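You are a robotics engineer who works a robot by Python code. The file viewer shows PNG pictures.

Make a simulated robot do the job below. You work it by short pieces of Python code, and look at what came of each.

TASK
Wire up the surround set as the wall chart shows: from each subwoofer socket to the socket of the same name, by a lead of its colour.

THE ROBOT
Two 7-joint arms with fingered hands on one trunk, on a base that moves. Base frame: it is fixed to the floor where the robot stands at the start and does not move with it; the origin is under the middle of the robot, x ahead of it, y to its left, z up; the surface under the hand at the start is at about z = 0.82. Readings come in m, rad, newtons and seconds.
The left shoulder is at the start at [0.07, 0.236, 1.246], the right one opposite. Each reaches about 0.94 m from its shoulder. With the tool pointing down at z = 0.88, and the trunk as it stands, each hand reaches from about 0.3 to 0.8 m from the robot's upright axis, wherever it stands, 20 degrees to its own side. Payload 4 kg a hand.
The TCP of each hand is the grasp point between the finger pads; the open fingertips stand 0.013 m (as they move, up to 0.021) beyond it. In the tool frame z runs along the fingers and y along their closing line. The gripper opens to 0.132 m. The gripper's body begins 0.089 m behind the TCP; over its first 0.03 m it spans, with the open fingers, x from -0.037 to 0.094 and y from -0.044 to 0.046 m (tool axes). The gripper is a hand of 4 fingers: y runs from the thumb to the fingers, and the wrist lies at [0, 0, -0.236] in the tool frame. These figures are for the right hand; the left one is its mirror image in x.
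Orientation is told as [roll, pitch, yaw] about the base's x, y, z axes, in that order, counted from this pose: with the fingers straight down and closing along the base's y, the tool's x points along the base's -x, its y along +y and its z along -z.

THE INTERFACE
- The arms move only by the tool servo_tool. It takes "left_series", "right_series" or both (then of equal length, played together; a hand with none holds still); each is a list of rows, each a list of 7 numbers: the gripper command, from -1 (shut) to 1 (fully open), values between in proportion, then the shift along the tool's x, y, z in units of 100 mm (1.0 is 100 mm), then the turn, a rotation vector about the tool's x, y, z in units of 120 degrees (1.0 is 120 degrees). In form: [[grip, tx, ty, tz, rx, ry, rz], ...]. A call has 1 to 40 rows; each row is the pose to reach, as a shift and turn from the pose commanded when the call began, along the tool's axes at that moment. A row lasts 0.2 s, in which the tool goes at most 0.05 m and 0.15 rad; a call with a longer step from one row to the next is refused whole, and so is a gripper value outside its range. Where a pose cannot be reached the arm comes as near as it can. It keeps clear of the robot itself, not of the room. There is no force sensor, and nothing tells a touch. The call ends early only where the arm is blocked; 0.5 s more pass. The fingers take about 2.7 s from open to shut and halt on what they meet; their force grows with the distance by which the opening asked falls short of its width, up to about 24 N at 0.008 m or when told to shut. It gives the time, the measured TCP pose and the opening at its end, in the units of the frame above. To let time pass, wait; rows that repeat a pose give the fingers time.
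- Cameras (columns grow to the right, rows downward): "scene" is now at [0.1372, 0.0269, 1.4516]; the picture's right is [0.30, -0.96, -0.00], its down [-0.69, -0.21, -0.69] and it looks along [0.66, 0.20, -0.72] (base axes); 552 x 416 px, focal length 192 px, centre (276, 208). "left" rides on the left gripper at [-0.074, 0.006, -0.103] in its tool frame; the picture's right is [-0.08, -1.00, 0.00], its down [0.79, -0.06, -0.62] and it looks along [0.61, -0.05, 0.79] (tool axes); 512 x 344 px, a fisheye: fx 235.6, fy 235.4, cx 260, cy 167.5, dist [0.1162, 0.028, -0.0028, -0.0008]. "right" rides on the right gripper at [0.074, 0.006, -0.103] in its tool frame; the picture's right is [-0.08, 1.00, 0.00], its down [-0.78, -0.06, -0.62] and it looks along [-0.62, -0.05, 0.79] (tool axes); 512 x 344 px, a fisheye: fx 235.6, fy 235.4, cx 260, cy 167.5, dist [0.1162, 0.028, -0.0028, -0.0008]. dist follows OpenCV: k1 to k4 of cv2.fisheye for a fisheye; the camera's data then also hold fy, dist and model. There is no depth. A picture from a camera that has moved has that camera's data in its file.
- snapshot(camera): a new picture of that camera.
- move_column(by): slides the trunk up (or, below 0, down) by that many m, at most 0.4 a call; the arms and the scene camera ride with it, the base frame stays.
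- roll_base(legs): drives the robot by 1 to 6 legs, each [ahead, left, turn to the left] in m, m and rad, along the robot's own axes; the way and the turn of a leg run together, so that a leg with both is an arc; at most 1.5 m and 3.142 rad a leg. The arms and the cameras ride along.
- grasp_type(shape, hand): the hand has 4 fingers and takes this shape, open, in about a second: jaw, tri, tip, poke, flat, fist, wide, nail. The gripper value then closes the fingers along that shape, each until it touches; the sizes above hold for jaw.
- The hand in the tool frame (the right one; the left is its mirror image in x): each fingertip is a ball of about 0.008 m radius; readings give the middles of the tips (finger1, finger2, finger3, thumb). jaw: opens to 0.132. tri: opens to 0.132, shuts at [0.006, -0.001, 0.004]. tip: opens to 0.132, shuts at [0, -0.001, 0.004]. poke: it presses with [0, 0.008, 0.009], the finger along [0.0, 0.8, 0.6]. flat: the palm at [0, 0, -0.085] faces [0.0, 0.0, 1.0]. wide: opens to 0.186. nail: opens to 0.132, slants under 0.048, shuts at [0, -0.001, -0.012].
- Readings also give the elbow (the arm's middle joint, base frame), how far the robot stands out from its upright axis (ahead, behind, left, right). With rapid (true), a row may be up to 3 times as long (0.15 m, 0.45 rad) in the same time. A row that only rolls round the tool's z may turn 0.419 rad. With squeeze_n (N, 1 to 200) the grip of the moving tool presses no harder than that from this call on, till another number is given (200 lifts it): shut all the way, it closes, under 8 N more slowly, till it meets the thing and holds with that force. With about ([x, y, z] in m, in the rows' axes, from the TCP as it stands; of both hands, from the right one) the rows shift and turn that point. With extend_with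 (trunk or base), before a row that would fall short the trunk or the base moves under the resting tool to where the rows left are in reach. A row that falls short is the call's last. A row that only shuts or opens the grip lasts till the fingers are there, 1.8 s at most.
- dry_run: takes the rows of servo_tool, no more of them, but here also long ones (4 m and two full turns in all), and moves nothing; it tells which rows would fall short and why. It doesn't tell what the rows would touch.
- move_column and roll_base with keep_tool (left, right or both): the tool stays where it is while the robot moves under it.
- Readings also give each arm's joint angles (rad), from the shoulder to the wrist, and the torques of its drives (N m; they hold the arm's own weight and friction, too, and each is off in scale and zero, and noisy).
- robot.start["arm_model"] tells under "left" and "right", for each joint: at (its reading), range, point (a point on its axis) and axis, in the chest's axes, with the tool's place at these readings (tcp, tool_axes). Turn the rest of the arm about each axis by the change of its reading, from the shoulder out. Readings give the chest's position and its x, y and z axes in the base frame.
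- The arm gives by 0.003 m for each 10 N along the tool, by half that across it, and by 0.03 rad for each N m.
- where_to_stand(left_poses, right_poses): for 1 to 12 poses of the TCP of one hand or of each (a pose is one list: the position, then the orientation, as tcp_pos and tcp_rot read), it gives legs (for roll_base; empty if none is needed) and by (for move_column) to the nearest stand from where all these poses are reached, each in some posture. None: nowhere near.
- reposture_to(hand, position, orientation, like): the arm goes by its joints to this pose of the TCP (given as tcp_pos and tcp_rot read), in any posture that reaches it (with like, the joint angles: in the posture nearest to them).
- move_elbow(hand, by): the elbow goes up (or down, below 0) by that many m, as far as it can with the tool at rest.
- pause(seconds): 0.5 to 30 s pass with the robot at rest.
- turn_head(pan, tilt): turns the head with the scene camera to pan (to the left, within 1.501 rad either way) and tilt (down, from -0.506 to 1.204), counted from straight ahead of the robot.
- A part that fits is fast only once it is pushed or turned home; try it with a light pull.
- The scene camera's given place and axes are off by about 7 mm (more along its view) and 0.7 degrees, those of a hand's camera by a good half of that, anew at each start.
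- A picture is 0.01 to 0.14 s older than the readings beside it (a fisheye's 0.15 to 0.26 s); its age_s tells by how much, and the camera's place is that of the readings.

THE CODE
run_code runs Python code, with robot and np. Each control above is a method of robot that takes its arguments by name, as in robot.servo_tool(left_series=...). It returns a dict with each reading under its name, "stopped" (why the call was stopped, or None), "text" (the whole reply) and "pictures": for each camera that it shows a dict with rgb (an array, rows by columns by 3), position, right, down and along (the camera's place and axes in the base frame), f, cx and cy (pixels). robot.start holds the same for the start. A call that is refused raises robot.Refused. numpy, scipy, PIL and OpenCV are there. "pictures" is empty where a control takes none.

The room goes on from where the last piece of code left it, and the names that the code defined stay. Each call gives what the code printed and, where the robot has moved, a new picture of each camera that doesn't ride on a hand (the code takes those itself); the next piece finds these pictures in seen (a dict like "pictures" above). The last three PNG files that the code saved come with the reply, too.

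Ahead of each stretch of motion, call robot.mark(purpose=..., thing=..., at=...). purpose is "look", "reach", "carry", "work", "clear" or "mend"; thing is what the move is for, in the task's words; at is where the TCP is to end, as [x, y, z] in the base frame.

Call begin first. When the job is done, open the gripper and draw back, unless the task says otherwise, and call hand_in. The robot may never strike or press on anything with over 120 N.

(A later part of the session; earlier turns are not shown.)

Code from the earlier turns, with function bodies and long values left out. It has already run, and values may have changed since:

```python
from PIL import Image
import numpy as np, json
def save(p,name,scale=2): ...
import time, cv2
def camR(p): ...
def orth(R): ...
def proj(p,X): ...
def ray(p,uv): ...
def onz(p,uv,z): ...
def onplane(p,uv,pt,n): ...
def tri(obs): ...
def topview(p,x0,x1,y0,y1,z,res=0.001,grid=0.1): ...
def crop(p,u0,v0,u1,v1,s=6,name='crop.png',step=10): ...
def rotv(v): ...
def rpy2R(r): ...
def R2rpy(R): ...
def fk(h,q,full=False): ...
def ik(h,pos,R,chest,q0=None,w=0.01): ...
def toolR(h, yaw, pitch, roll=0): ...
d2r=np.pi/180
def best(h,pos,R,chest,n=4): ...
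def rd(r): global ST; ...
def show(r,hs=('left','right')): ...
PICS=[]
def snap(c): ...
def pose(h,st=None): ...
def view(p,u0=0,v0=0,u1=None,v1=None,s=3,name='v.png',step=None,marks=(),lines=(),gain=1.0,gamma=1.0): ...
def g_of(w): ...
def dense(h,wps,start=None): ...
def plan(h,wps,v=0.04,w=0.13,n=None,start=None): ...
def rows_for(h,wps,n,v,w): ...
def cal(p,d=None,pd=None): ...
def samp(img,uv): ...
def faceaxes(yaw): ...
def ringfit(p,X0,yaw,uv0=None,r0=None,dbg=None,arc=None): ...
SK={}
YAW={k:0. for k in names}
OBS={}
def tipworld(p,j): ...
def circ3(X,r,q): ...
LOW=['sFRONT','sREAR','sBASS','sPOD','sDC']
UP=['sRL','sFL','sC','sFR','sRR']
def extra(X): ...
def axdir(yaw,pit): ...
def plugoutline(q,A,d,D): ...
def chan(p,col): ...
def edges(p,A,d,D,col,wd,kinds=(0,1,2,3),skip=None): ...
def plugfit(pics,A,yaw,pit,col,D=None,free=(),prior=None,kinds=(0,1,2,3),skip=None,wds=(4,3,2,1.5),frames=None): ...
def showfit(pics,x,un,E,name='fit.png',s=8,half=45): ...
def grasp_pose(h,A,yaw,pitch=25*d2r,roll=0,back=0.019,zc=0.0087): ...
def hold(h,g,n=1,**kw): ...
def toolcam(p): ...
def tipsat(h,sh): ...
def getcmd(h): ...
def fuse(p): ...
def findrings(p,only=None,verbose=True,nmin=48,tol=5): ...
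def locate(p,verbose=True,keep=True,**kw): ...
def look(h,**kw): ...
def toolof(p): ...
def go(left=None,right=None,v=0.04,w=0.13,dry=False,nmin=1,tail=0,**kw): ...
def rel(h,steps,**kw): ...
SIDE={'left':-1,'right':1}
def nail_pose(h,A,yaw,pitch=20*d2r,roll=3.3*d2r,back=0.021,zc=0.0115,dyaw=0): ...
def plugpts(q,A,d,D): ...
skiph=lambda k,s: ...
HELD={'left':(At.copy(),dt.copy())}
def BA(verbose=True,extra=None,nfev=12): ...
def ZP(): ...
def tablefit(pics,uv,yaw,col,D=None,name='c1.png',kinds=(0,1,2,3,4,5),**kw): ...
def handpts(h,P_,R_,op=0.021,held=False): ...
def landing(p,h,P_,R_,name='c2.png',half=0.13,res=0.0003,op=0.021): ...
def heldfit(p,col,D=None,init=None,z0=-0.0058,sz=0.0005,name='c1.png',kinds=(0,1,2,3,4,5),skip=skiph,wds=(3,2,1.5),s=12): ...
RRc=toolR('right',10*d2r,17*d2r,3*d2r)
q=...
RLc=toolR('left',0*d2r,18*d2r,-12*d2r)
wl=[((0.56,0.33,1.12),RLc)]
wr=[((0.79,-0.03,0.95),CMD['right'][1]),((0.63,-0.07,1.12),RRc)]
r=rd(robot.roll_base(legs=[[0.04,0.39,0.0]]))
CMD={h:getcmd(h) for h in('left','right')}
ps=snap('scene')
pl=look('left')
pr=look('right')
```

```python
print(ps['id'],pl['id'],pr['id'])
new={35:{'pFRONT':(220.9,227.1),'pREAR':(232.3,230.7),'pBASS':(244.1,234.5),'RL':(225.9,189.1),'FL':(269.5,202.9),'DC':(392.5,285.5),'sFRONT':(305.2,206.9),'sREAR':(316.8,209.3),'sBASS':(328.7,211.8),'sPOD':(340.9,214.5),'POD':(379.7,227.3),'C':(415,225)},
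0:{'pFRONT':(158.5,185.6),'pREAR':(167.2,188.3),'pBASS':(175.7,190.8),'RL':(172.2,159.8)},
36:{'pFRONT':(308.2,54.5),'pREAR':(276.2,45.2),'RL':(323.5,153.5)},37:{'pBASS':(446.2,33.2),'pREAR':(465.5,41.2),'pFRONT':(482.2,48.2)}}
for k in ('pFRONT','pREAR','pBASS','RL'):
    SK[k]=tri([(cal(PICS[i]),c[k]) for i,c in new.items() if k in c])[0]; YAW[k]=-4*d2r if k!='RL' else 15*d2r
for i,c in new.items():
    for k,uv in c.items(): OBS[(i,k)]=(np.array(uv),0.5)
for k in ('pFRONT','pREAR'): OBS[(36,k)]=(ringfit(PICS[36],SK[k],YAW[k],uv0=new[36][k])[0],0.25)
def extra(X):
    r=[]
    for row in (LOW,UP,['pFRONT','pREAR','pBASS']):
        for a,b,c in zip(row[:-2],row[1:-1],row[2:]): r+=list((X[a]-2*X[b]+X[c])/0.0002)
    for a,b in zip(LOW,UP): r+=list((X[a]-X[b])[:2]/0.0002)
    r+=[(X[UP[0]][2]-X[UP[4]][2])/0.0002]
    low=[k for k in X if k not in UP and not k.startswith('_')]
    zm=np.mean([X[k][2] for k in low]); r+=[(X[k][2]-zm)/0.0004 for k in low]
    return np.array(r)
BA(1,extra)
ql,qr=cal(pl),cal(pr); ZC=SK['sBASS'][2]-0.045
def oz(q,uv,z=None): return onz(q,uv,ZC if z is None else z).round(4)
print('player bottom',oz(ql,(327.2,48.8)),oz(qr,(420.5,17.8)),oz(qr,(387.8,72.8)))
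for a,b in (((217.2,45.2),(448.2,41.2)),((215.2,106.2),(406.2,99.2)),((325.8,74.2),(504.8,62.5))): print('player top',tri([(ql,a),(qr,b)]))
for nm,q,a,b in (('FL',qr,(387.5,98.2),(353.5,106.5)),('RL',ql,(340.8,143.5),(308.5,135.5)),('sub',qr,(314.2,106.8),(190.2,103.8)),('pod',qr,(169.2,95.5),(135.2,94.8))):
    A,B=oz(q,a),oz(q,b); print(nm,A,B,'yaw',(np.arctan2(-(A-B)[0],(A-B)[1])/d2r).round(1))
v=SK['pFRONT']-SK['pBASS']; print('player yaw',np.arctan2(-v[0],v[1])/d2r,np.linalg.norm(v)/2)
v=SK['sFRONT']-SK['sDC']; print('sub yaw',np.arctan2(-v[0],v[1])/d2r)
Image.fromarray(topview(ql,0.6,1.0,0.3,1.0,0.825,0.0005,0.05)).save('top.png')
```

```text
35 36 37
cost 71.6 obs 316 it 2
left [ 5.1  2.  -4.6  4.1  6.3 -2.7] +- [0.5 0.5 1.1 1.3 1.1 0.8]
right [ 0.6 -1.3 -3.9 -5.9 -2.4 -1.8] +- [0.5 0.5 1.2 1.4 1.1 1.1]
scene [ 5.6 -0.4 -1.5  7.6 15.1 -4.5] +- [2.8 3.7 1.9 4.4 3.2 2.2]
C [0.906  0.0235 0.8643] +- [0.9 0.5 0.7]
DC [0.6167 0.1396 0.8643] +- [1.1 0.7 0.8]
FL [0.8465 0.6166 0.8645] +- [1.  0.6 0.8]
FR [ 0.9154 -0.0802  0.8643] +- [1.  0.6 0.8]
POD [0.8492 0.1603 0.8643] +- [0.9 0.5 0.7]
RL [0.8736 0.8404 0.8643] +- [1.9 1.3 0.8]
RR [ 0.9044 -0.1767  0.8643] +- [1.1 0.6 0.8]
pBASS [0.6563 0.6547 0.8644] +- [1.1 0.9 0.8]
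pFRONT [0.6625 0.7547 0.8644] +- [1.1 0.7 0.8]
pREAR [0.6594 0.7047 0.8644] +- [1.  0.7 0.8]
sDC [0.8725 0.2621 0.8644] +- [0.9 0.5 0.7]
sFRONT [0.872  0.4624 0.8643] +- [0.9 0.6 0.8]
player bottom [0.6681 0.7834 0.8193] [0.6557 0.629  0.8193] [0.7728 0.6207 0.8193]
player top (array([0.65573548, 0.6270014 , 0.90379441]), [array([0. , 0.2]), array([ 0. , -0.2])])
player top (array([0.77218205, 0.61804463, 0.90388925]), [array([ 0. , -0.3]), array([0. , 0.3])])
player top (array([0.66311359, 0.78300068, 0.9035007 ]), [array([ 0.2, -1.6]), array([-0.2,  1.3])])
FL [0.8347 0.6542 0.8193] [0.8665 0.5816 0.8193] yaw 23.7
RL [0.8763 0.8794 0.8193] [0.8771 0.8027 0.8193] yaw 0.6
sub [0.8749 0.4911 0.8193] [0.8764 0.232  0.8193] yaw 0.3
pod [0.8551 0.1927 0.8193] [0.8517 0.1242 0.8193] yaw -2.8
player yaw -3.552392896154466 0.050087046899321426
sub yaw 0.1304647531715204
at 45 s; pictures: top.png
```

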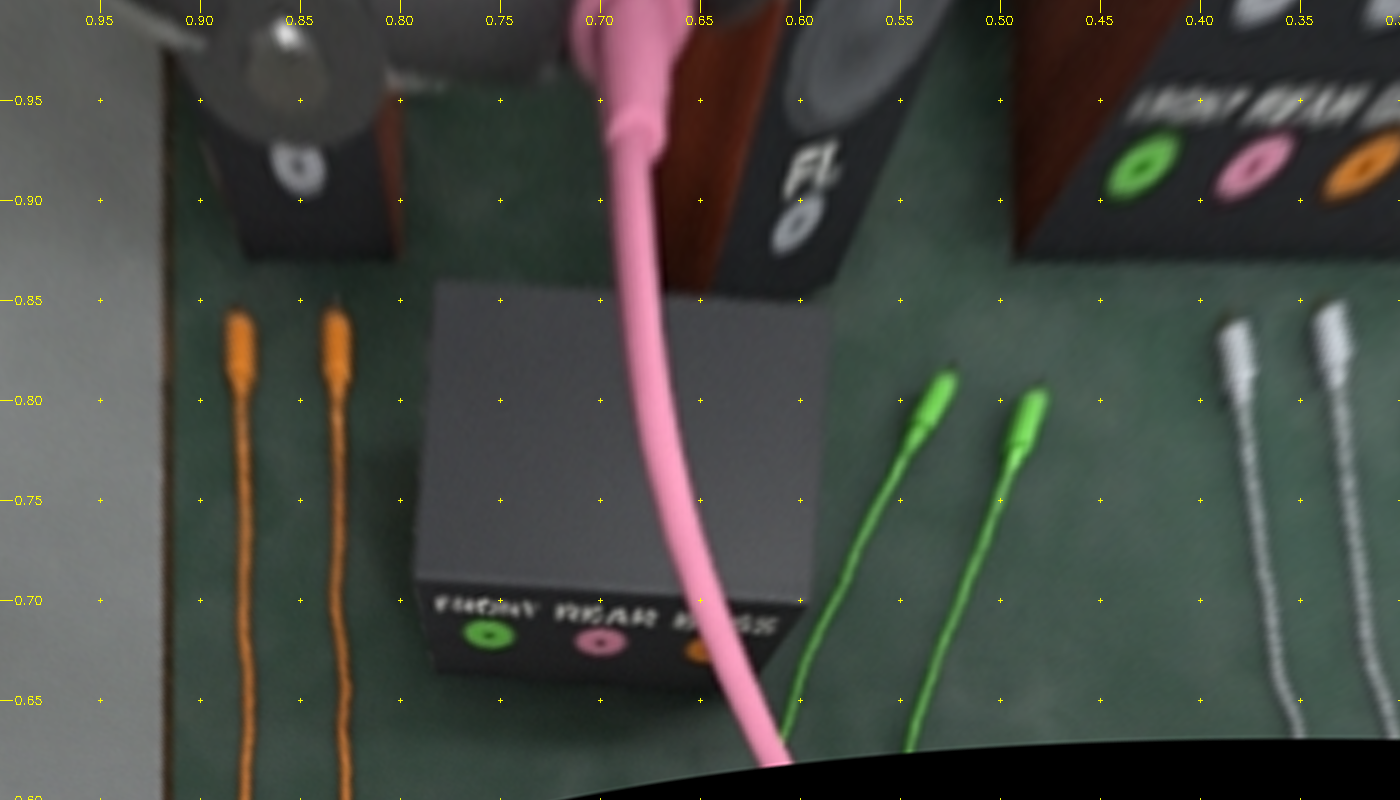

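```python
YAW.update({'FL':23.7*d2r,'RL':0.6*d2r,'POD':-2.8*d2r}); YAW.update({k:-3.8*d2r for k in('pFRONT','pREAR','pBASS')}); YAW.update({k:0.2*d2r for k in LOW+UP})
def minrot(a,b):
    v=np.cross(a,b); s=np.linalg.norm(v); return rotv(v/max(s,1e-12)*np.arctan2(s,a@b))
def insert_pose(h,k,gap,roll=0,held=None,l0=0.012,dpit=0,dyaw=0):
    At,dt=held or HELD[h]; B=toolR(h,0,0); n=axdir(YAW[k],0)
    R=rotv([0,0,YAW[k]+dyaw])@rotv([0,-dpit,0])@rotv([SIDE[h]*roll,0,0])@minrot(B@dt,np.array([1.,0,0]))@B
    tip=SK[k]-n*gap
    return tip-R@(At+l0*dt),R
def clearance(h,P_,R_,k):
    n,e1,e2=faceaxes(YAW[k]); print(' '.join('%s(f%.0f l%.0f h%.0f)'%(a,((c-SK[k])@n+r)*1000,(c-SK[k])@e1*1000,(c[2]-SK[k][2])*1000) for a,(c,r) in handpts(h,P_,R_,0.0055,True).items()))
x=heldfit(PICS[33],'pink',name=None,z0=-0.0053)
pa,Ra=insert_pose('left','pREAR',0.025,38*d2r); clearance('left',*insert_pose('left','pREAR',-0.012,38*d2r),'pREAR')
robot.mark(purpose='carry',thing='pink lead',at=insert_pose('left','pREAR',0,38*d2r)[0].tolist())
wl=[(pa+np.array([-0.012,0.003,0.05]),Ra),(pa,Ra)]
r=go(left=wl,dry=True)
if 'every row' in r['text']:
    r=go(left=wl); print(r['left_joint angles'])
    pl=look('left'); view(pl,s=3,name='left.png'); x=heldfit(pl,'pink',z0=-0.0053)
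```

```text
fit A [0.5763 0.3354 1.1278] yaw 2.9 pit 6.9 {} n 52 med 0.22 out 1 sd [0.48 0.07 0.25] [0.1 0.4]
  in tool [19.4 -2.4 -1.1] rel pitch 10.7 yaw -1.0 axis at x=0 [ 0.  -2.  -4.8]
th(f-11 l13 h-0) thD(f-12 l33 h-5) thP(f-15 l61 h6) f2(f-13 l-6 h13) f2D(f-14 l-17 h31) f2P(f-18 l-16 h64) f1(f-35 l-76 h52) f1D(f-37 l-58 h56) f3(f10 l-71 h59) f3D(f8 l-54 h64) f3P(f3 l-14 h73) f3K(f-1 l32 h93) cam(f-93 l47 h71)
9 rows; every row is in reach
left fingertips at the last pose, as now bent (base frame): [[0.573, 0.634, 0.916], [0.601, 0.703, 0.876], [0.619, 0.635, 0.924], [0.602, 0.722, 0.863]]
left 9 rows; err mm [-2.4 -0.4  0.3] mrad [-1.  3. -0.] open 0.0042 tq [16.78, -1.0, 8.55, 2.35, 0.95, 0.45, -0.03] stopped None
[1.73, 1.361, -2.194, 1.876, -0.646, 0.41, 0.531]
pic 38 pd [ 0.1 -0.2  0.1 -0.3 -0.1 -0.1] {'pFRONT': [0.0, -0.1], 'pREAR': [-0.0, 0.1]}
fit A [0.62   0.7079 0.8653] yaw -1.7 pit 2.7 {} n 52 med 0.17 out 5 sd [0.39 0.2  0.22] [0.3 0.3]
  in tool [19.5 -2.2 -2.3] rel pitch 7.2 yaw -1.0 axis at x=0 [ 0.  -1.8 -4.7]
at 48 s; pictures: scene, left.png, c1.png
```

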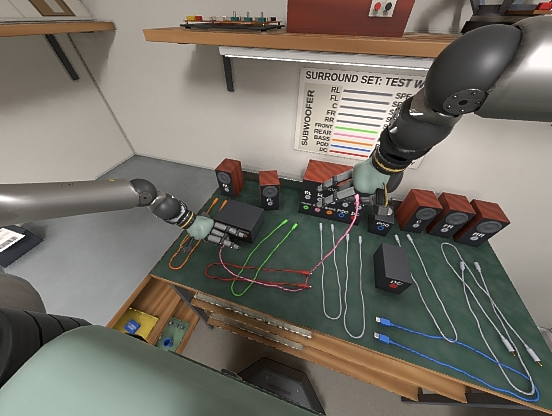

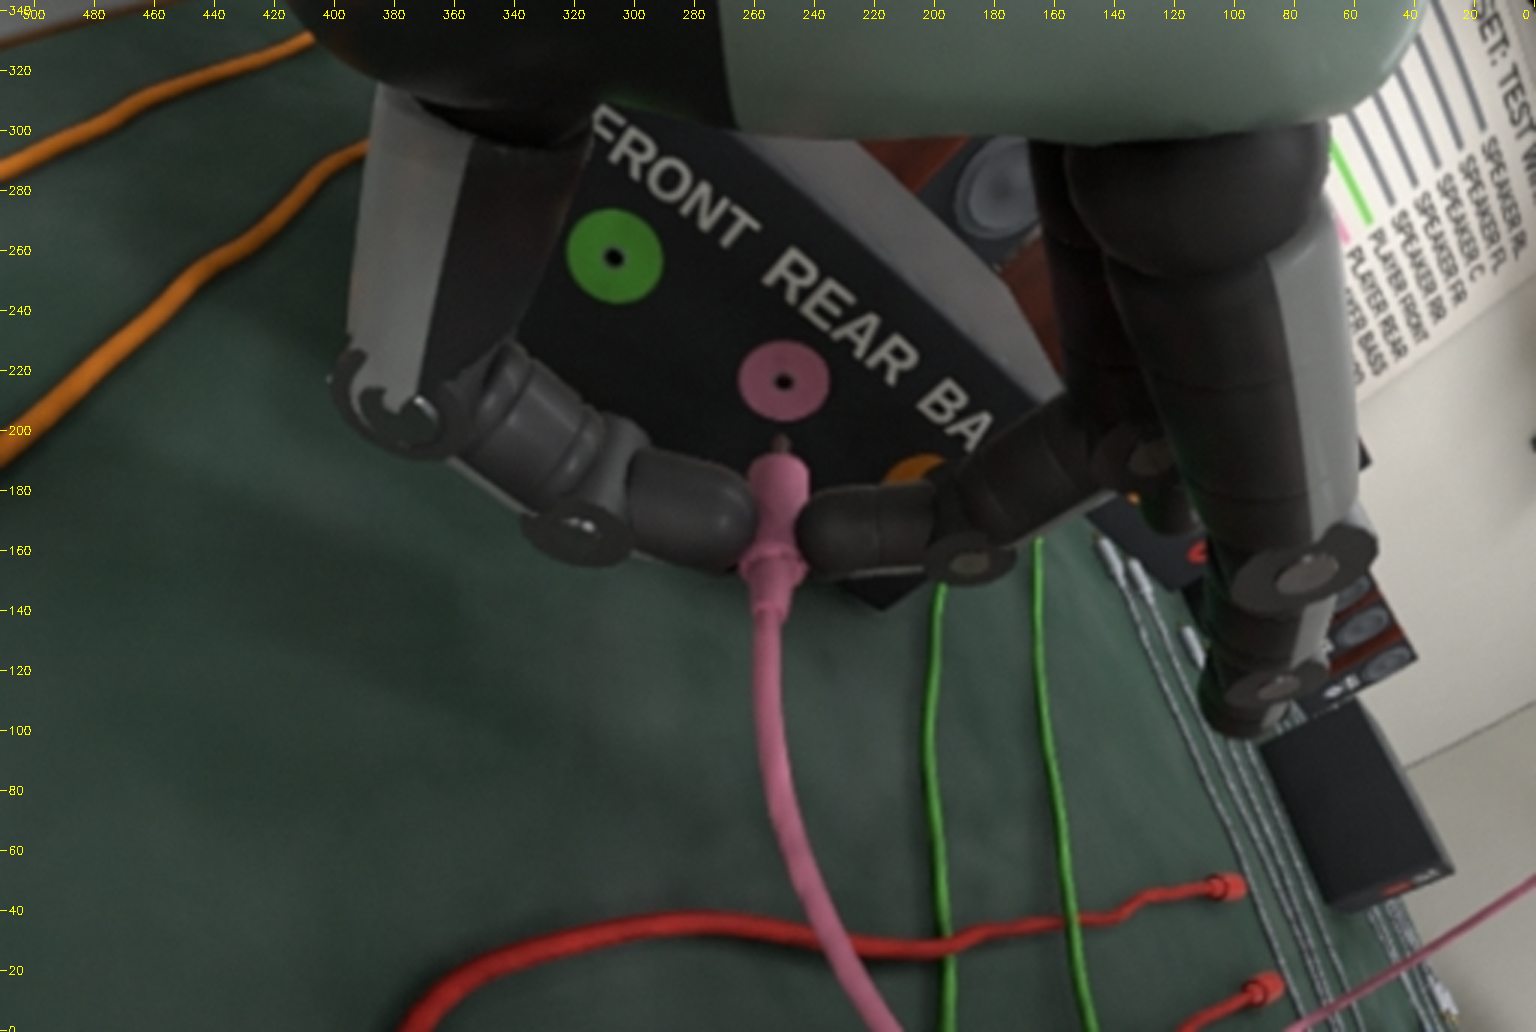

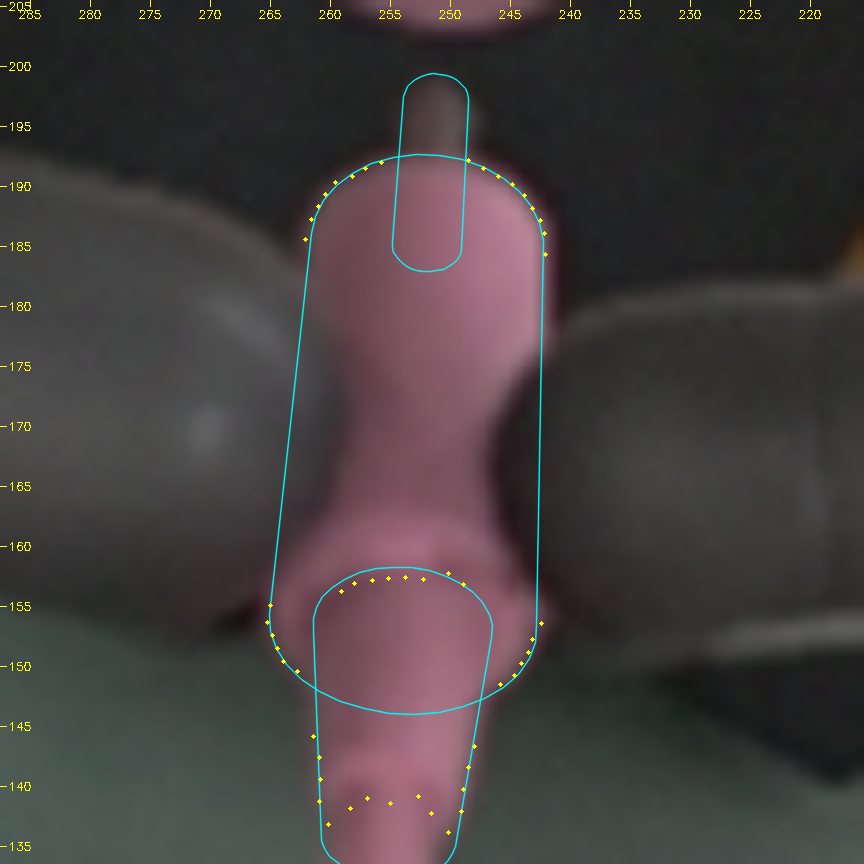

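```python
def corrected(h,p,target):
    # command that puts the real tool on target, given the error seen in picture p
    P_,R_=toolof(p); c,Rc=CMD[h]
    return target[0]-(P_-c),target[1]@R_.T@Rc
def report(h,p,k,l0=0.012):
    P_,R_=toolof(p); At,dt=HELD[h]; tip=P_+R_@(At+l0*dt); d=R_@dt; n,e1,e2=faceaxes(YAW[k]); e=(tip-SK[k])*1000
    print('tip - socket mm: depth %.1f left %.1f up %.1f | axis yaw %.1f pitch %.1f'%(e@n,e@e1,e@e2,np.arcsin(d@e1)/d2r,np.arcsin(d[2])/d2r)); return e
BA(0,extra); print(SK['pREAR'].round(4)); x=heldfit(pl,'pink',z0=-0.0053,name=None); report('left',pl,'pREAR')
pa,Ra=corrected('left',pl,insert_pose('left','pREAR',0.003,38*d2r))
r=go(left=[(pa,Ra)],v=0.015,w=0.05)
pl=look('left'); x=heldfit(pl,'pink',z0=-0.0053,name=None); report('left',pl,'pREAR')
view(pl,220,160,290,225,16,'c1.png',gamma=0.6,marks=[proj(cal(pl),SK['pREAR'])[0]])
pr=look('right'); view(pr,420,0,512,80,12,'c2.png',gamma=0.6)
```

```text
[0.6594 0.7047 0.8643]
fit A [0.62   0.708  0.8653] yaw -1.6 pit 2.8 {} n 52 med 0.19 out 3 sd [0.4  0.2  0.22] [0.3 0.3]
  in tool [19.5 -2.1 -2.2] rel pitch 7.1 yaw -1.0 axis at x=0 [ 0.  -1.8 -4.6]
tip - socket mm: depth -27.6 left 1.1 up 1.6 | axis yaw 2.2 pitch 2.8
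left 4 rows; err mm [-1.3 -2.2 -0.2] mrad [-4.  2. -6.] open 0.0042 tq [19.46, -0.6, 8.44, 1.87, 0.92, 0.42, -0.04] stopped None
pic 39 pd [-0.5  0.7 -1.2  0.4  0.8  0.3] {'pFRONT': [0.2, -0.1], 'pREAR': [0.0, -0.0]}
fit A [0.6453 0.7048 0.8635] yaw -3.2 pit 0.5 {} n 44 med 0.22 out 1 sd [0.4  0.24 0.27] [0.4 0.4]
  in tool [19.3 -2.3 -2.4] rel pitch 6.2 yaw -1.3 axis at x=0 [ 0.  -1.9 -4.5]
tip - socket mm: depth -2.1 left -0.8 up -0.7 | axis yaw 0.6 pitch 0.5
pic 40 pd [-0.  -0.2 -0.7 -0.1  1.1  0.2] {'C': [0.1, -0.1], 'FL': [0.0, -0.1], 'POD': [0.2, 0.0], 'sDC': [0.0, 0.0], 'sFL': [-0.0, -0.1], 'sFR': [-0.0, -0.1], 'sFRONT': [-0.1, -0.1], 'sPOD': [-0.1, 0.1], 'sREAR': [0.0, 0.1], 'sRL': [-0.1, 0.0], 'sRR': [-0.1, 0.0]}
at 49 s; pictures: scene, c1.png, c2.png
```

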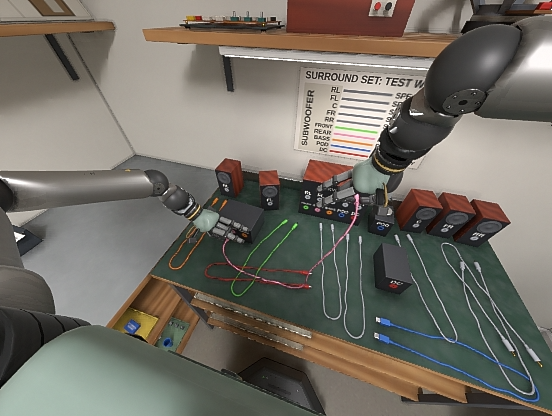

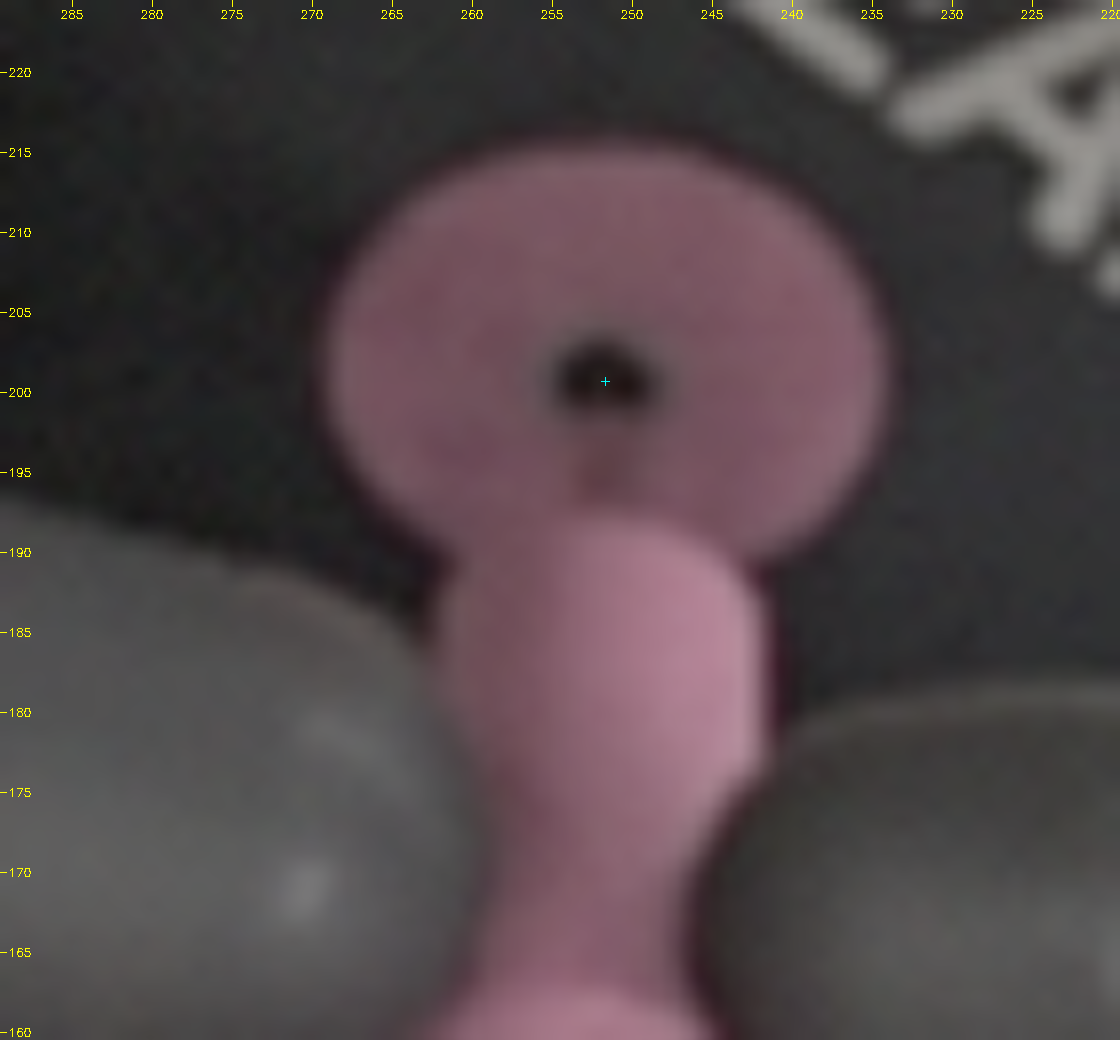

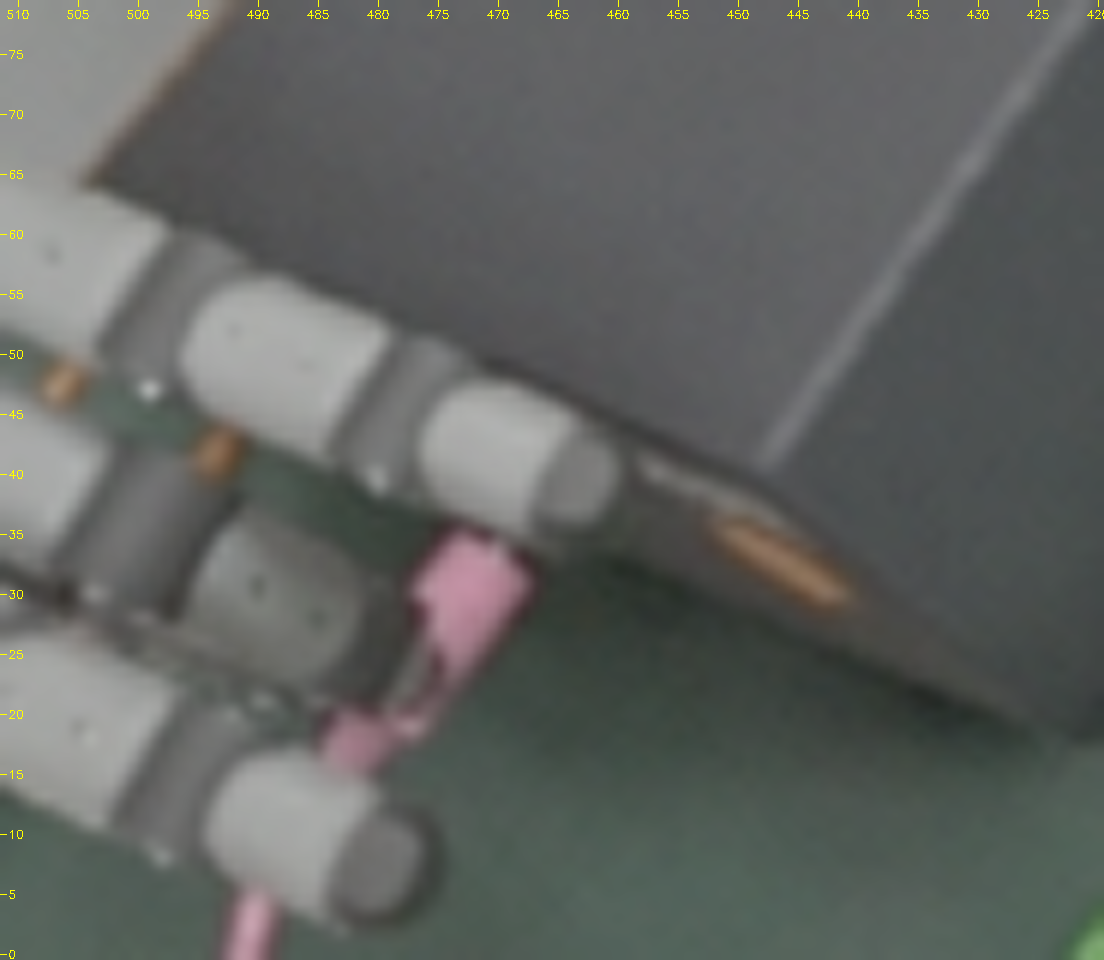

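```python
robot.mark(purpose='work',thing='pink lead',at=insert_pose('left','pREAR',-0.012,38*d2r)[0].tolist())
n,e1,e2=faceaxes(YAW['pREAR']); c=0.0008*e1+0.0007*e2
r=rel('left',[(-1,c+n*0.0005),(-1,c+n*0.002),(-1,c+n*0.004),(-1,c+n*0.006)])
pl=look('left'); x=heldfit(pl,'pink',z0=-0.0053,name='c2.png',skip=lambda k,s:skiph(k,s) or (k==1 and s<0)); report('left',pl,'pREAR')
view(pl,220,130,290,225,11,'c1.png',gamma=0.6,marks=[proj(cal(pl),SK['pREAR'])[0]])
```

```text
left 4 rows; err mm [-1.5 -0.   1.1] mrad [-4.  2. -4.] open 0.0042 tq [20.67, -1.47, 9.89, 0.31, 1.65, 0.22, -0.16] stopped None
pic 41 pd [-0.2 -0.5  0.1 -0.3 -0.  -0.3] {'pFRONT': [0.0, -0.0], 'pREAR': [-0.1, -0.0]}
fit A [0.6502 0.7058 0.8649] yaw -4.4 pit -0.7 {} n 41 med 0.21 out 2 sd [0.41 0.3  0.28] [0.5 0.4]
  in tool [18.3 -2.2 -1.7] rel pitch 7.8 yaw -1.1 axis at x=0 [ 0.  -1.9 -4.2]
tip - socket mm: depth 2.7 left 0.3 up 0.4 | axis yaw -0.6 pitch -0.7
at 50 s; pictures: scene, c2.png, c1.png
```

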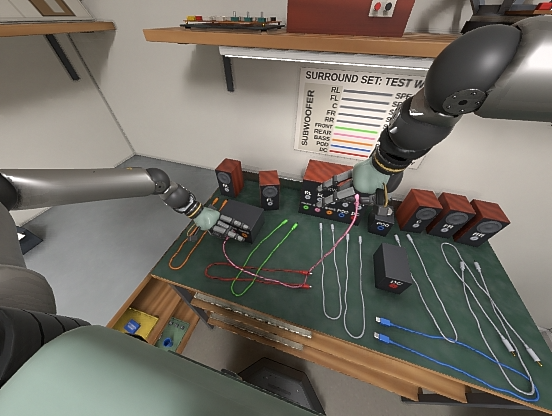

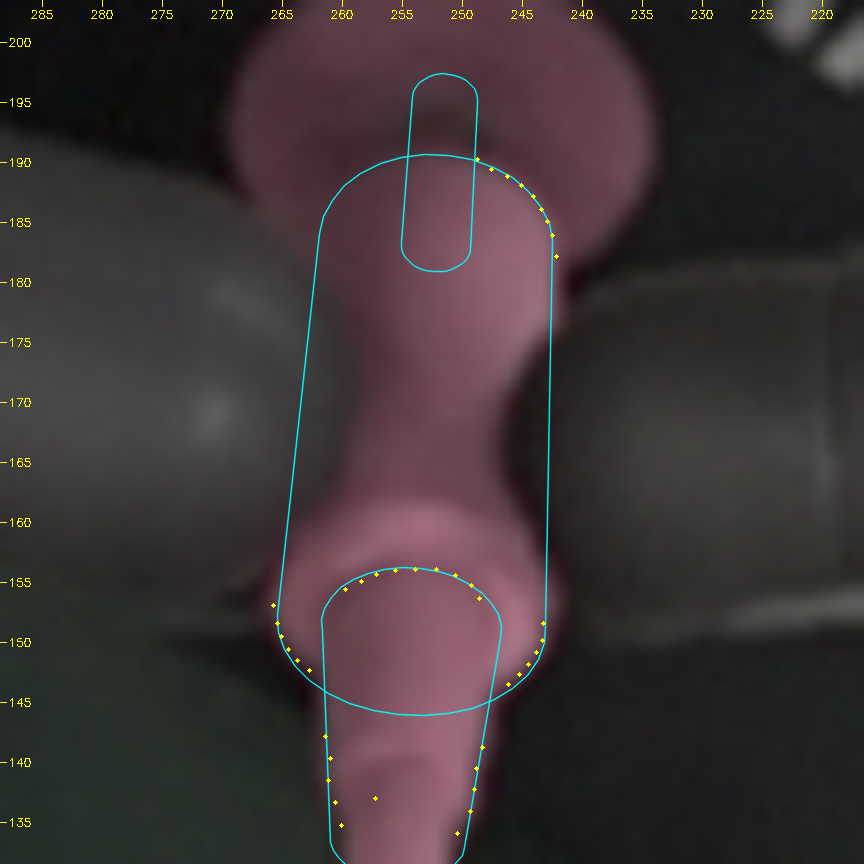

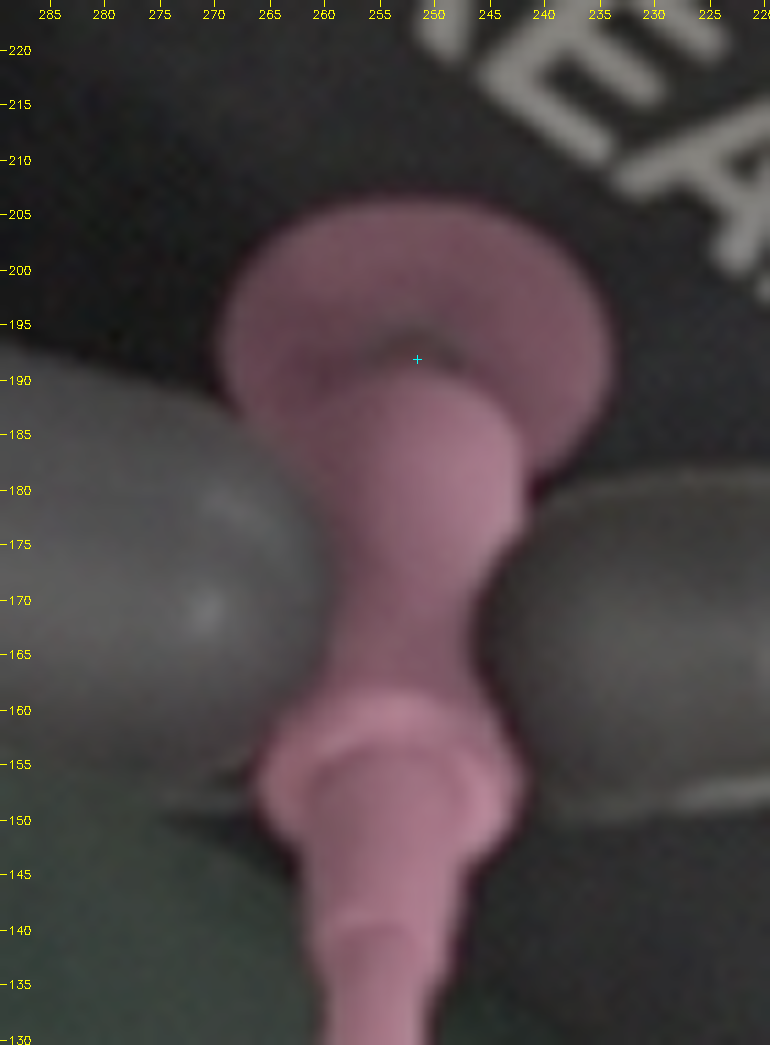

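```python
r=rel('left',[(-1,n*0.0),(-1,n*0.0015),(-1,n*0.0033),(-1,n*0.005)],squeeze_n=12)
print(r['left_fingertips'])
pl=look('left'); x=heldfit(pl,'pink',z0=-0.0045,name='c2.png',skip=lambda k,s:skiph(k,s) or (k==1 and s<0)); report('left',pl,'pREAR')
view(pl,220,130,290,225,11,'c1.png',gamma=0.6,marks=[proj(cal(pl),SK['pREAR'])[0]])
print(((toolof(pl)[0]-CMD['left'][0])*1000).round(1))
```

```text
left 4 rows; err mm [-2.6 -0.5 -0.6] mrad [-4.  4. -6.] open 0.0041 tq [21.69, -1.32, 10.54, 0.02, 1.96, 0.04, -0.11] stopped None
[[-0.0229, 0.078, 0.0026], [-0.0005, 0.01, -0.0105], [0.023, 0.0796, 0.0028], [0.0002, -0.0148, -0.0123]]
pic 42 pd [-1.  -0.1 -0.2 -0.1  0.5 -0.2] {'pFRONT': [0.3, 0.0], 'pREAR': [-0.3, -0.2]}
fit A [0.653  0.7048 0.8636] yaw -4.8 pit -0.0 {} n 44 med 0.19 out 3 sd [0.4  0.28 0.27] [0.4 0.4]
  in tool [18.5 -2.1 -1.4] rel pitch 7.4 yaw -0.4 axis at x=0 [ 0.  -2.  -3.8]
tip - socket mm: depth 5.6 left -0.6 up -0.6 | axis yaw -1.0 pitch -0.0
[-4.  -0.  -0.7]
at 51 s; pictures: scene, c2.png, c1.png
```

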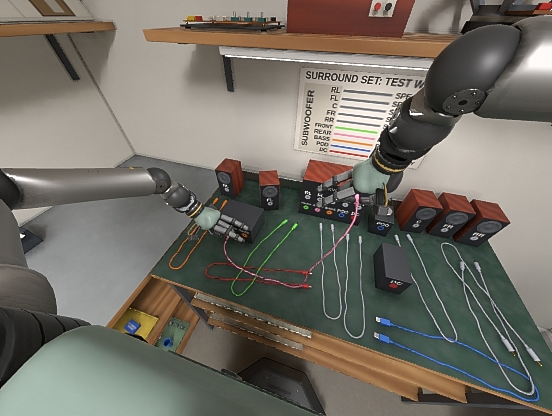

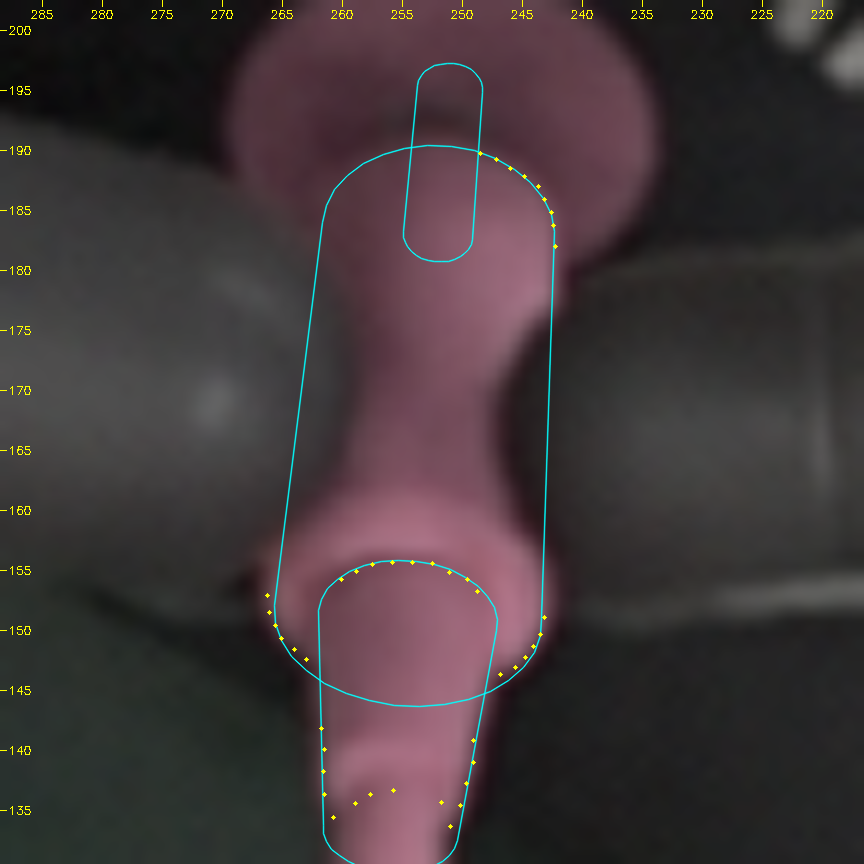

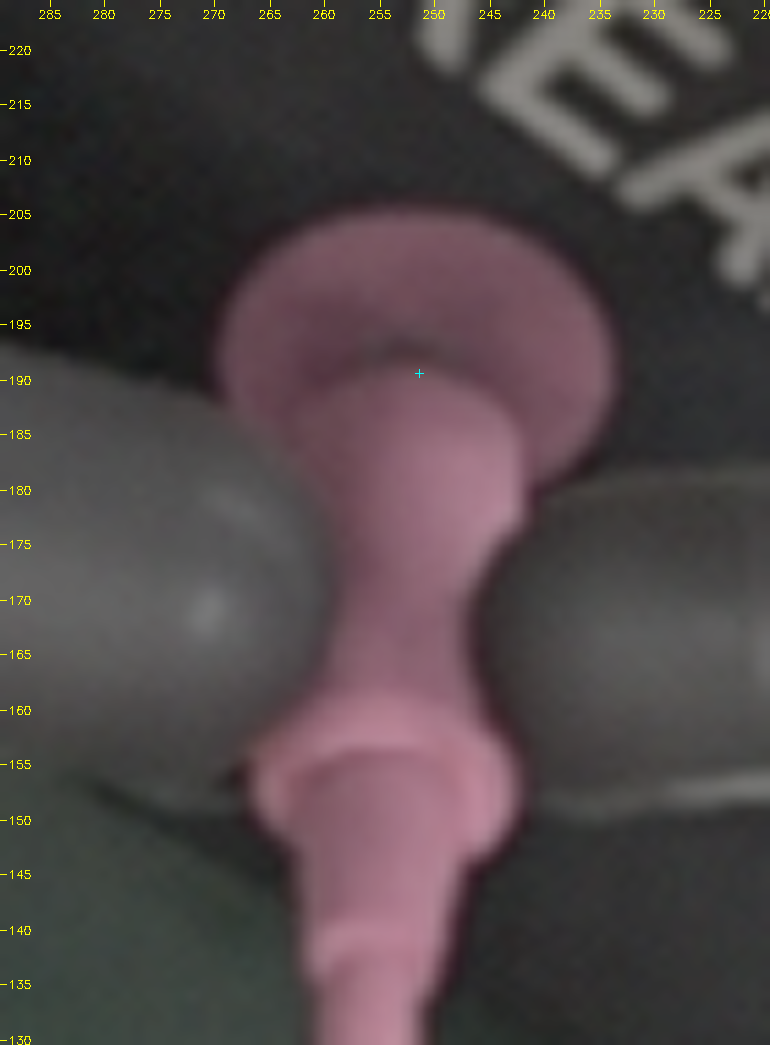

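```python
pr=look('right',verbose=False); p0=PICS[40]
a=view(p0,370,0,512,125,6,None,gamma=0.6); b=view(pr,370,0,512,125,6,None,gamma=0.6)
Image.fromarray(np.concatenate([a,b],1)).save('c1.png')
def shift(pa,pb,box):
    u0,v0,u1,v1=box; A=cv2.cvtColor(pa['rgb'],cv2.COLOR_RGB2GRAY).astype(np.float32); B=cv2.cvtColor(pb['rgb'],cv2.COLOR_RGB2GRAY).astype(np.float32)
    W=np.array([[1,0,u0],[0,1,v0]],np.float32); cc,W=cv2.findTransformECC(A[v0:v1,u0:u1],B,W,cv2.MOTION_TRANSLATION,(3,100,1e-6),None,3); return np.round(W[:,2]-[u0,v0],2),round(cc,3)
for nm,box in (('player back right',(380,60,415,105)),('player front right',(410,10,440,36)),('sub',(280,100,320,150)),('FL',(350,95,395,130)),('player back left',(440,95,470,115))): print(nm,shift(p0,pr,box))
for i in (38,39,41,42):
    p=PICS[i]; print(i,[ (k,ringfit(p,SK[k],YAW[k])[0].round(2),round(ringfit(p,SK[k],YAW[k])[3]*1000,2)) for k in('pFRONT','pREAR')],p['position'].round(4))
print('bg shift 41->42',shift(PICS[41],PICS[42],(420,230,500,330)),shift(PICS[41],PICS[42],(150,10,330,60)))
```

```text
player back right (array([-0.32,  0.09]), 0.996)
player front right (array([-0.16,  0.36]), 0.992)
sub (array([-0.14, -0.  ]), 0.997)
FL (array([-0.25,  0.03]), 0.999)
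player back left (array([ 0.06, -0.29]), 0.983)
38 [('pFRONT', array([306.69, 257.61]), np.float64(66.13)), ('pREAR', array([250.12, 216.12]), np.float64(63.61))] [0.512  0.7607 0.9338]
39 [('pFRONT', array([318.58, 245.9 ]), np.float64(77.94)), ('pREAR', array([251.65, 200.75]), np.float64(73.12))] [0.5439 0.7606 0.9388]
41 [('pFRONT', array([320.09, 236.99]), np.float64(79.87)), ('pREAR', array([251.74, 191.92]), np.float64(74.28))] [0.5494 0.7632 0.9394]
42 [('pFRONT', array([321.  , 236.49]), np.float64(80.93)), ('pREAR', array([251.76, 190.77]), np.float64(75.21))] [0.553  0.7624 0.9387]
bg shift 41->42 (array([1.17, 0.49]), 0.994) (array([-0.55, -3.95]), 0.977)
at 51 s; pictures: c1.png
```

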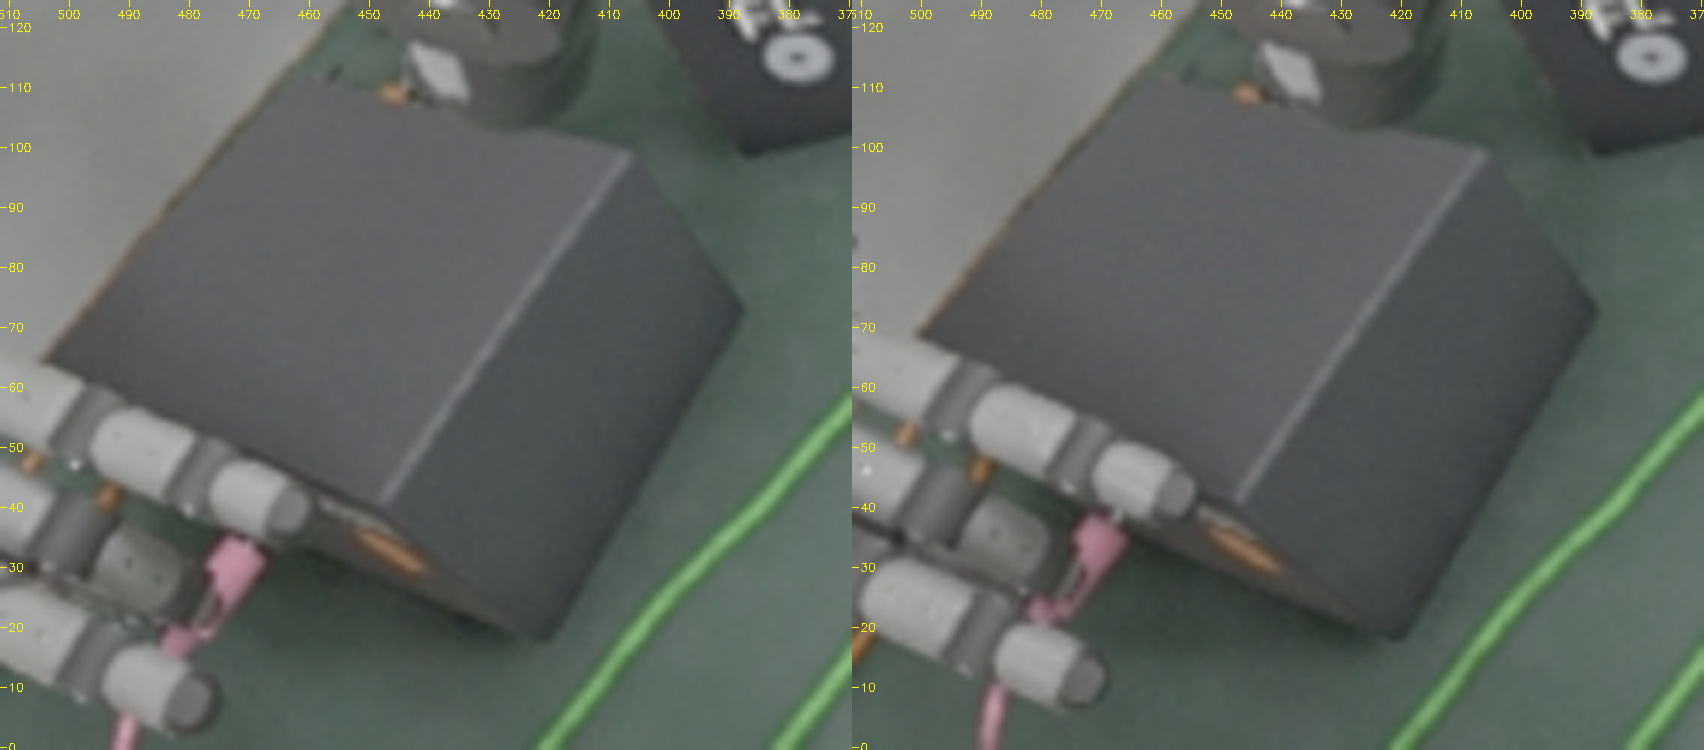

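```python
def force(h,tq0,st=None,verbose=True):
    st=st or ST; q=st[h+'_joint angles']; p,R_,pts,ax=fk(h,q,True); J=np.cross(ax,p-pts)
    dt_=np.array(st[h+'_joint torques'])-np.array(tq0); w=1/np.array([1.2,1.0,0.7,0.7,0.15,0.15,0.1])
    F=np.linalg.lstsq(J*w[:,None],dt_*w,rcond=None)[0]
    if verbose: print('force on world N',F.round(1),'res',(dt_-J@F).round(2))
    return F
tq0=PICS[39]['st']['left_joint torques']
force('left',tq0,PICS[41]['st']); force('left',tq0)
r=rel('left',[(-1,n*0.002),(-1,n*0.004),(-1,n*0.006)])
force('left',tq0)
pl=look('left'); x=heldfit(pl,'pink',z0=-0.0042,name=None,skip=lambda k,s:skiph(k,s) or (k==1 and s<0)); report('left',pl,'pREAR')
view(pl,220,130,290,225,9,'c1.png',gamma=0.6,marks=[proj(cal(pl),SK['pREAR'])[0]])
print(((toolof(pl)[0]-CMD['left'][0])*1000).round(1))
pr=look('right',verbose=False); view(pr,435,10,495,60,14,'c2.png',gamma=0.6); print(shift(p0,pr,(380,60,415,105)),shift(p0,pr,(350,95,395,130)))
```

```text
force on world N [2.6 0.4 1.5] res [-0.42 -0.82 -0.01 -0.71 -0.01  0.05 -0.12]
force on world N [3.9 0.7 2.1] res [-0.15 -0.72  0.01 -0.49 -0.01  0.03 -0.07]
left 3 rows; err mm [-3.1 -0.5 -1.2] mrad [-4.  5. -5.] open 0.0044 tq [22.96, -0.74, 11.05, -1.25, 2.45, -0.32, -0.06] stopped None
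force on world N [6.  1.9 3. ] res [-0.09 -0.45 -0.4  -0.67  0.02  0.06 -0.02]
pic 44 no rings
fit A [0.6583 0.7046 0.8633] yaw -5.1 pit 0.9 {} n 44 med 0.19 out 0 sd [0.38 0.27 0.26] [0.4 0.4]
  in tool [17.4 -1.9 -1.7] rel pitch 6.8 yaw 0.5 axis at x=0 [ 0.  -2.1 -3.8]
tip - socket mm: depth 10.9 left -0.5 up -0.7 | axis yaw -1.3 pitch 0.9
[-3.5  0.1 -1.2]
(array([-0.52,  0.24]), 0.993) (array([-0.29,  0.02]), 0.998)
at 52 s; pictures: scene, c1.png, c2.png
```

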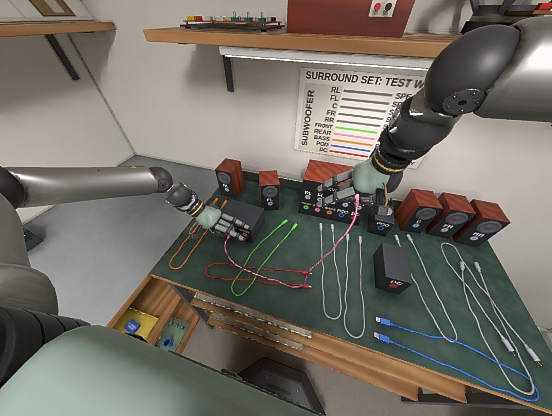

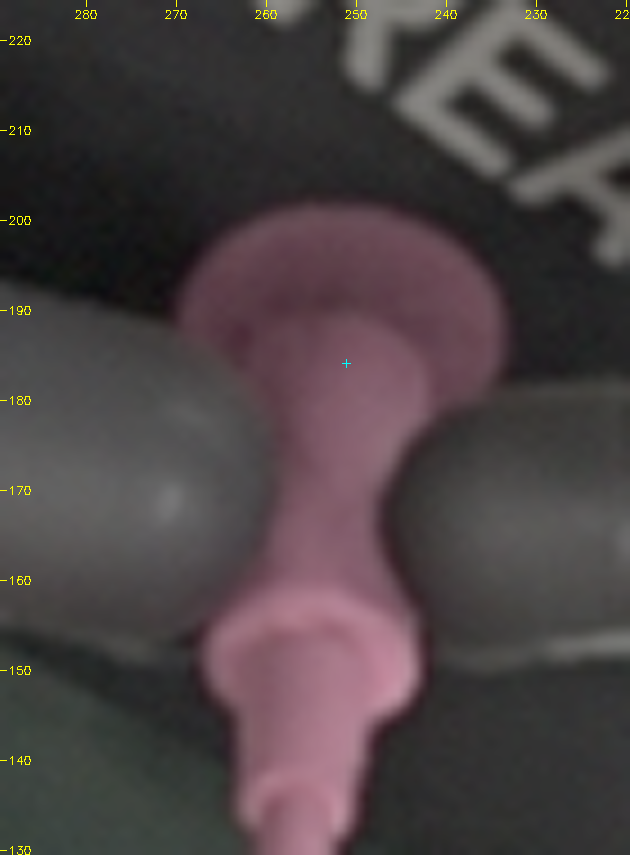

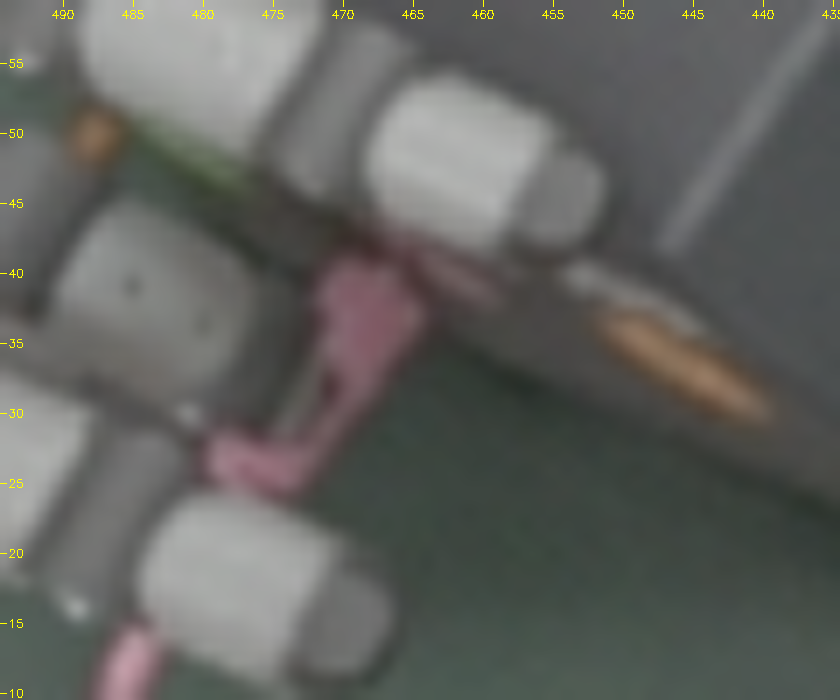

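```python
def gapgauge(h,p,k,roll=0,uv0=None):
    # gap between the plug's shoulder and the ring, taking the pin to be in the hole
    q=cal(p); P_,R_=toolof(p); At,dt=HELD[h]; A=P_+R_@At; n=axdir(YAW[k],0); up=90+SIDE[h]*roll/d2r
    uv,r_,cnt,_=ringfit(p,SK[k],YAW[k],uv0=uv0,arc=(up-88,up+88)); X=onplane(q,uv,SK[k],n)
    ua=proj(q,A)[0]; gs=np.linspace(-0.004,0.02,241); e=np.linalg.norm(proj(q,X-gs[:,None]*n)-ua,axis=1)
    print('ring at',uv.round(1),'r %.1f n %d'%(r_*1000,cnt),'shoulder at',ua.round(1),'gap %.1f mm'%(gs[e.argmin()]*1000),'side px %.1f'%e.min(),'ring off map',((X-SK[k])*1000).round(1)); return gs[e.argmin()]
gapgauge('left',pl,'pREAR',38*d2r,(251.5,187))
r=rel('left',[(-1,n*0.002),(-1,n*0.0035),(-1,n*0.005)])
force('left',tq0)
pl=look('left'); x=heldfit(pl,'pink',z0=-0.0042,name=None,skip=lambda k,s:skiph(k,s) or (k==1 and s<0)); report('left',pl,'pREAR'); gapgauge('left',pl,'pREAR',38*d2r,(251.5,184))
view(pl,220,130,290,225,9,'c1.png',gamma=0.6,marks=[proj(cal(pl),SK['pREAR'])[0]])
print(((toolof(pl)[0]-CMD['left'][0])*1000).round(1))
pr=look('right',verbose=False); view(pr,435,10,495,60,14,'c2.png',gamma=0.6); print(shift(p0,pr,(380,60,415,105)),shift(p0,pr,(350,95,395,130)))
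```

```text
ring at [251.7 187.2] r 10.7 n 60 shoulder at [251.8 181.9] gap 4.8 mm side px 0.2 ring off map [0.1 1.9 1.6]
left 3 rows; err mm [-4.9 -0.5 -0.6] mrad [-4.  5. -7.] open 0.0042 tq [23.4, -1.33, 10.91, -2.16, 2.56, -0.49, -0.05] stopped None
force on world N [6.9 2.2 2.7] res [ 0.15 -1.13 -0.65 -1.16  0.02  0.09 -0.01]
pic 46 no rings
fit A [0.652  0.7037 0.8611] yaw -19.3 pit -20.6 {} n 37 med 0.34 out 9 sd [0.5  0.37 0.38] [0.5 0.4]
  in tool [ 6.7 -3.  -0.4] rel pitch 32.3 yaw -2.2 axis at x=0 [ 0.  -2.7 -4.6]
tip - socket mm: depth 3.4 left -4.5 up -7.4 | axis yaw -14.5 pitch -20.6
ring at [251.6 183.6] r 10.6 n 55 shoulder at [254.9 166.5] gap 13.9 mm side px 2.3 ring off map [0.1 1.5 2.9]
[-4.4 -0.6 -0.6]
(array([-0.77,  0.51]), 0.983) (array([-0.22, -0.1 ]), 0.999)
at 53 s; pictures: scene, c1.png, c2.png
```

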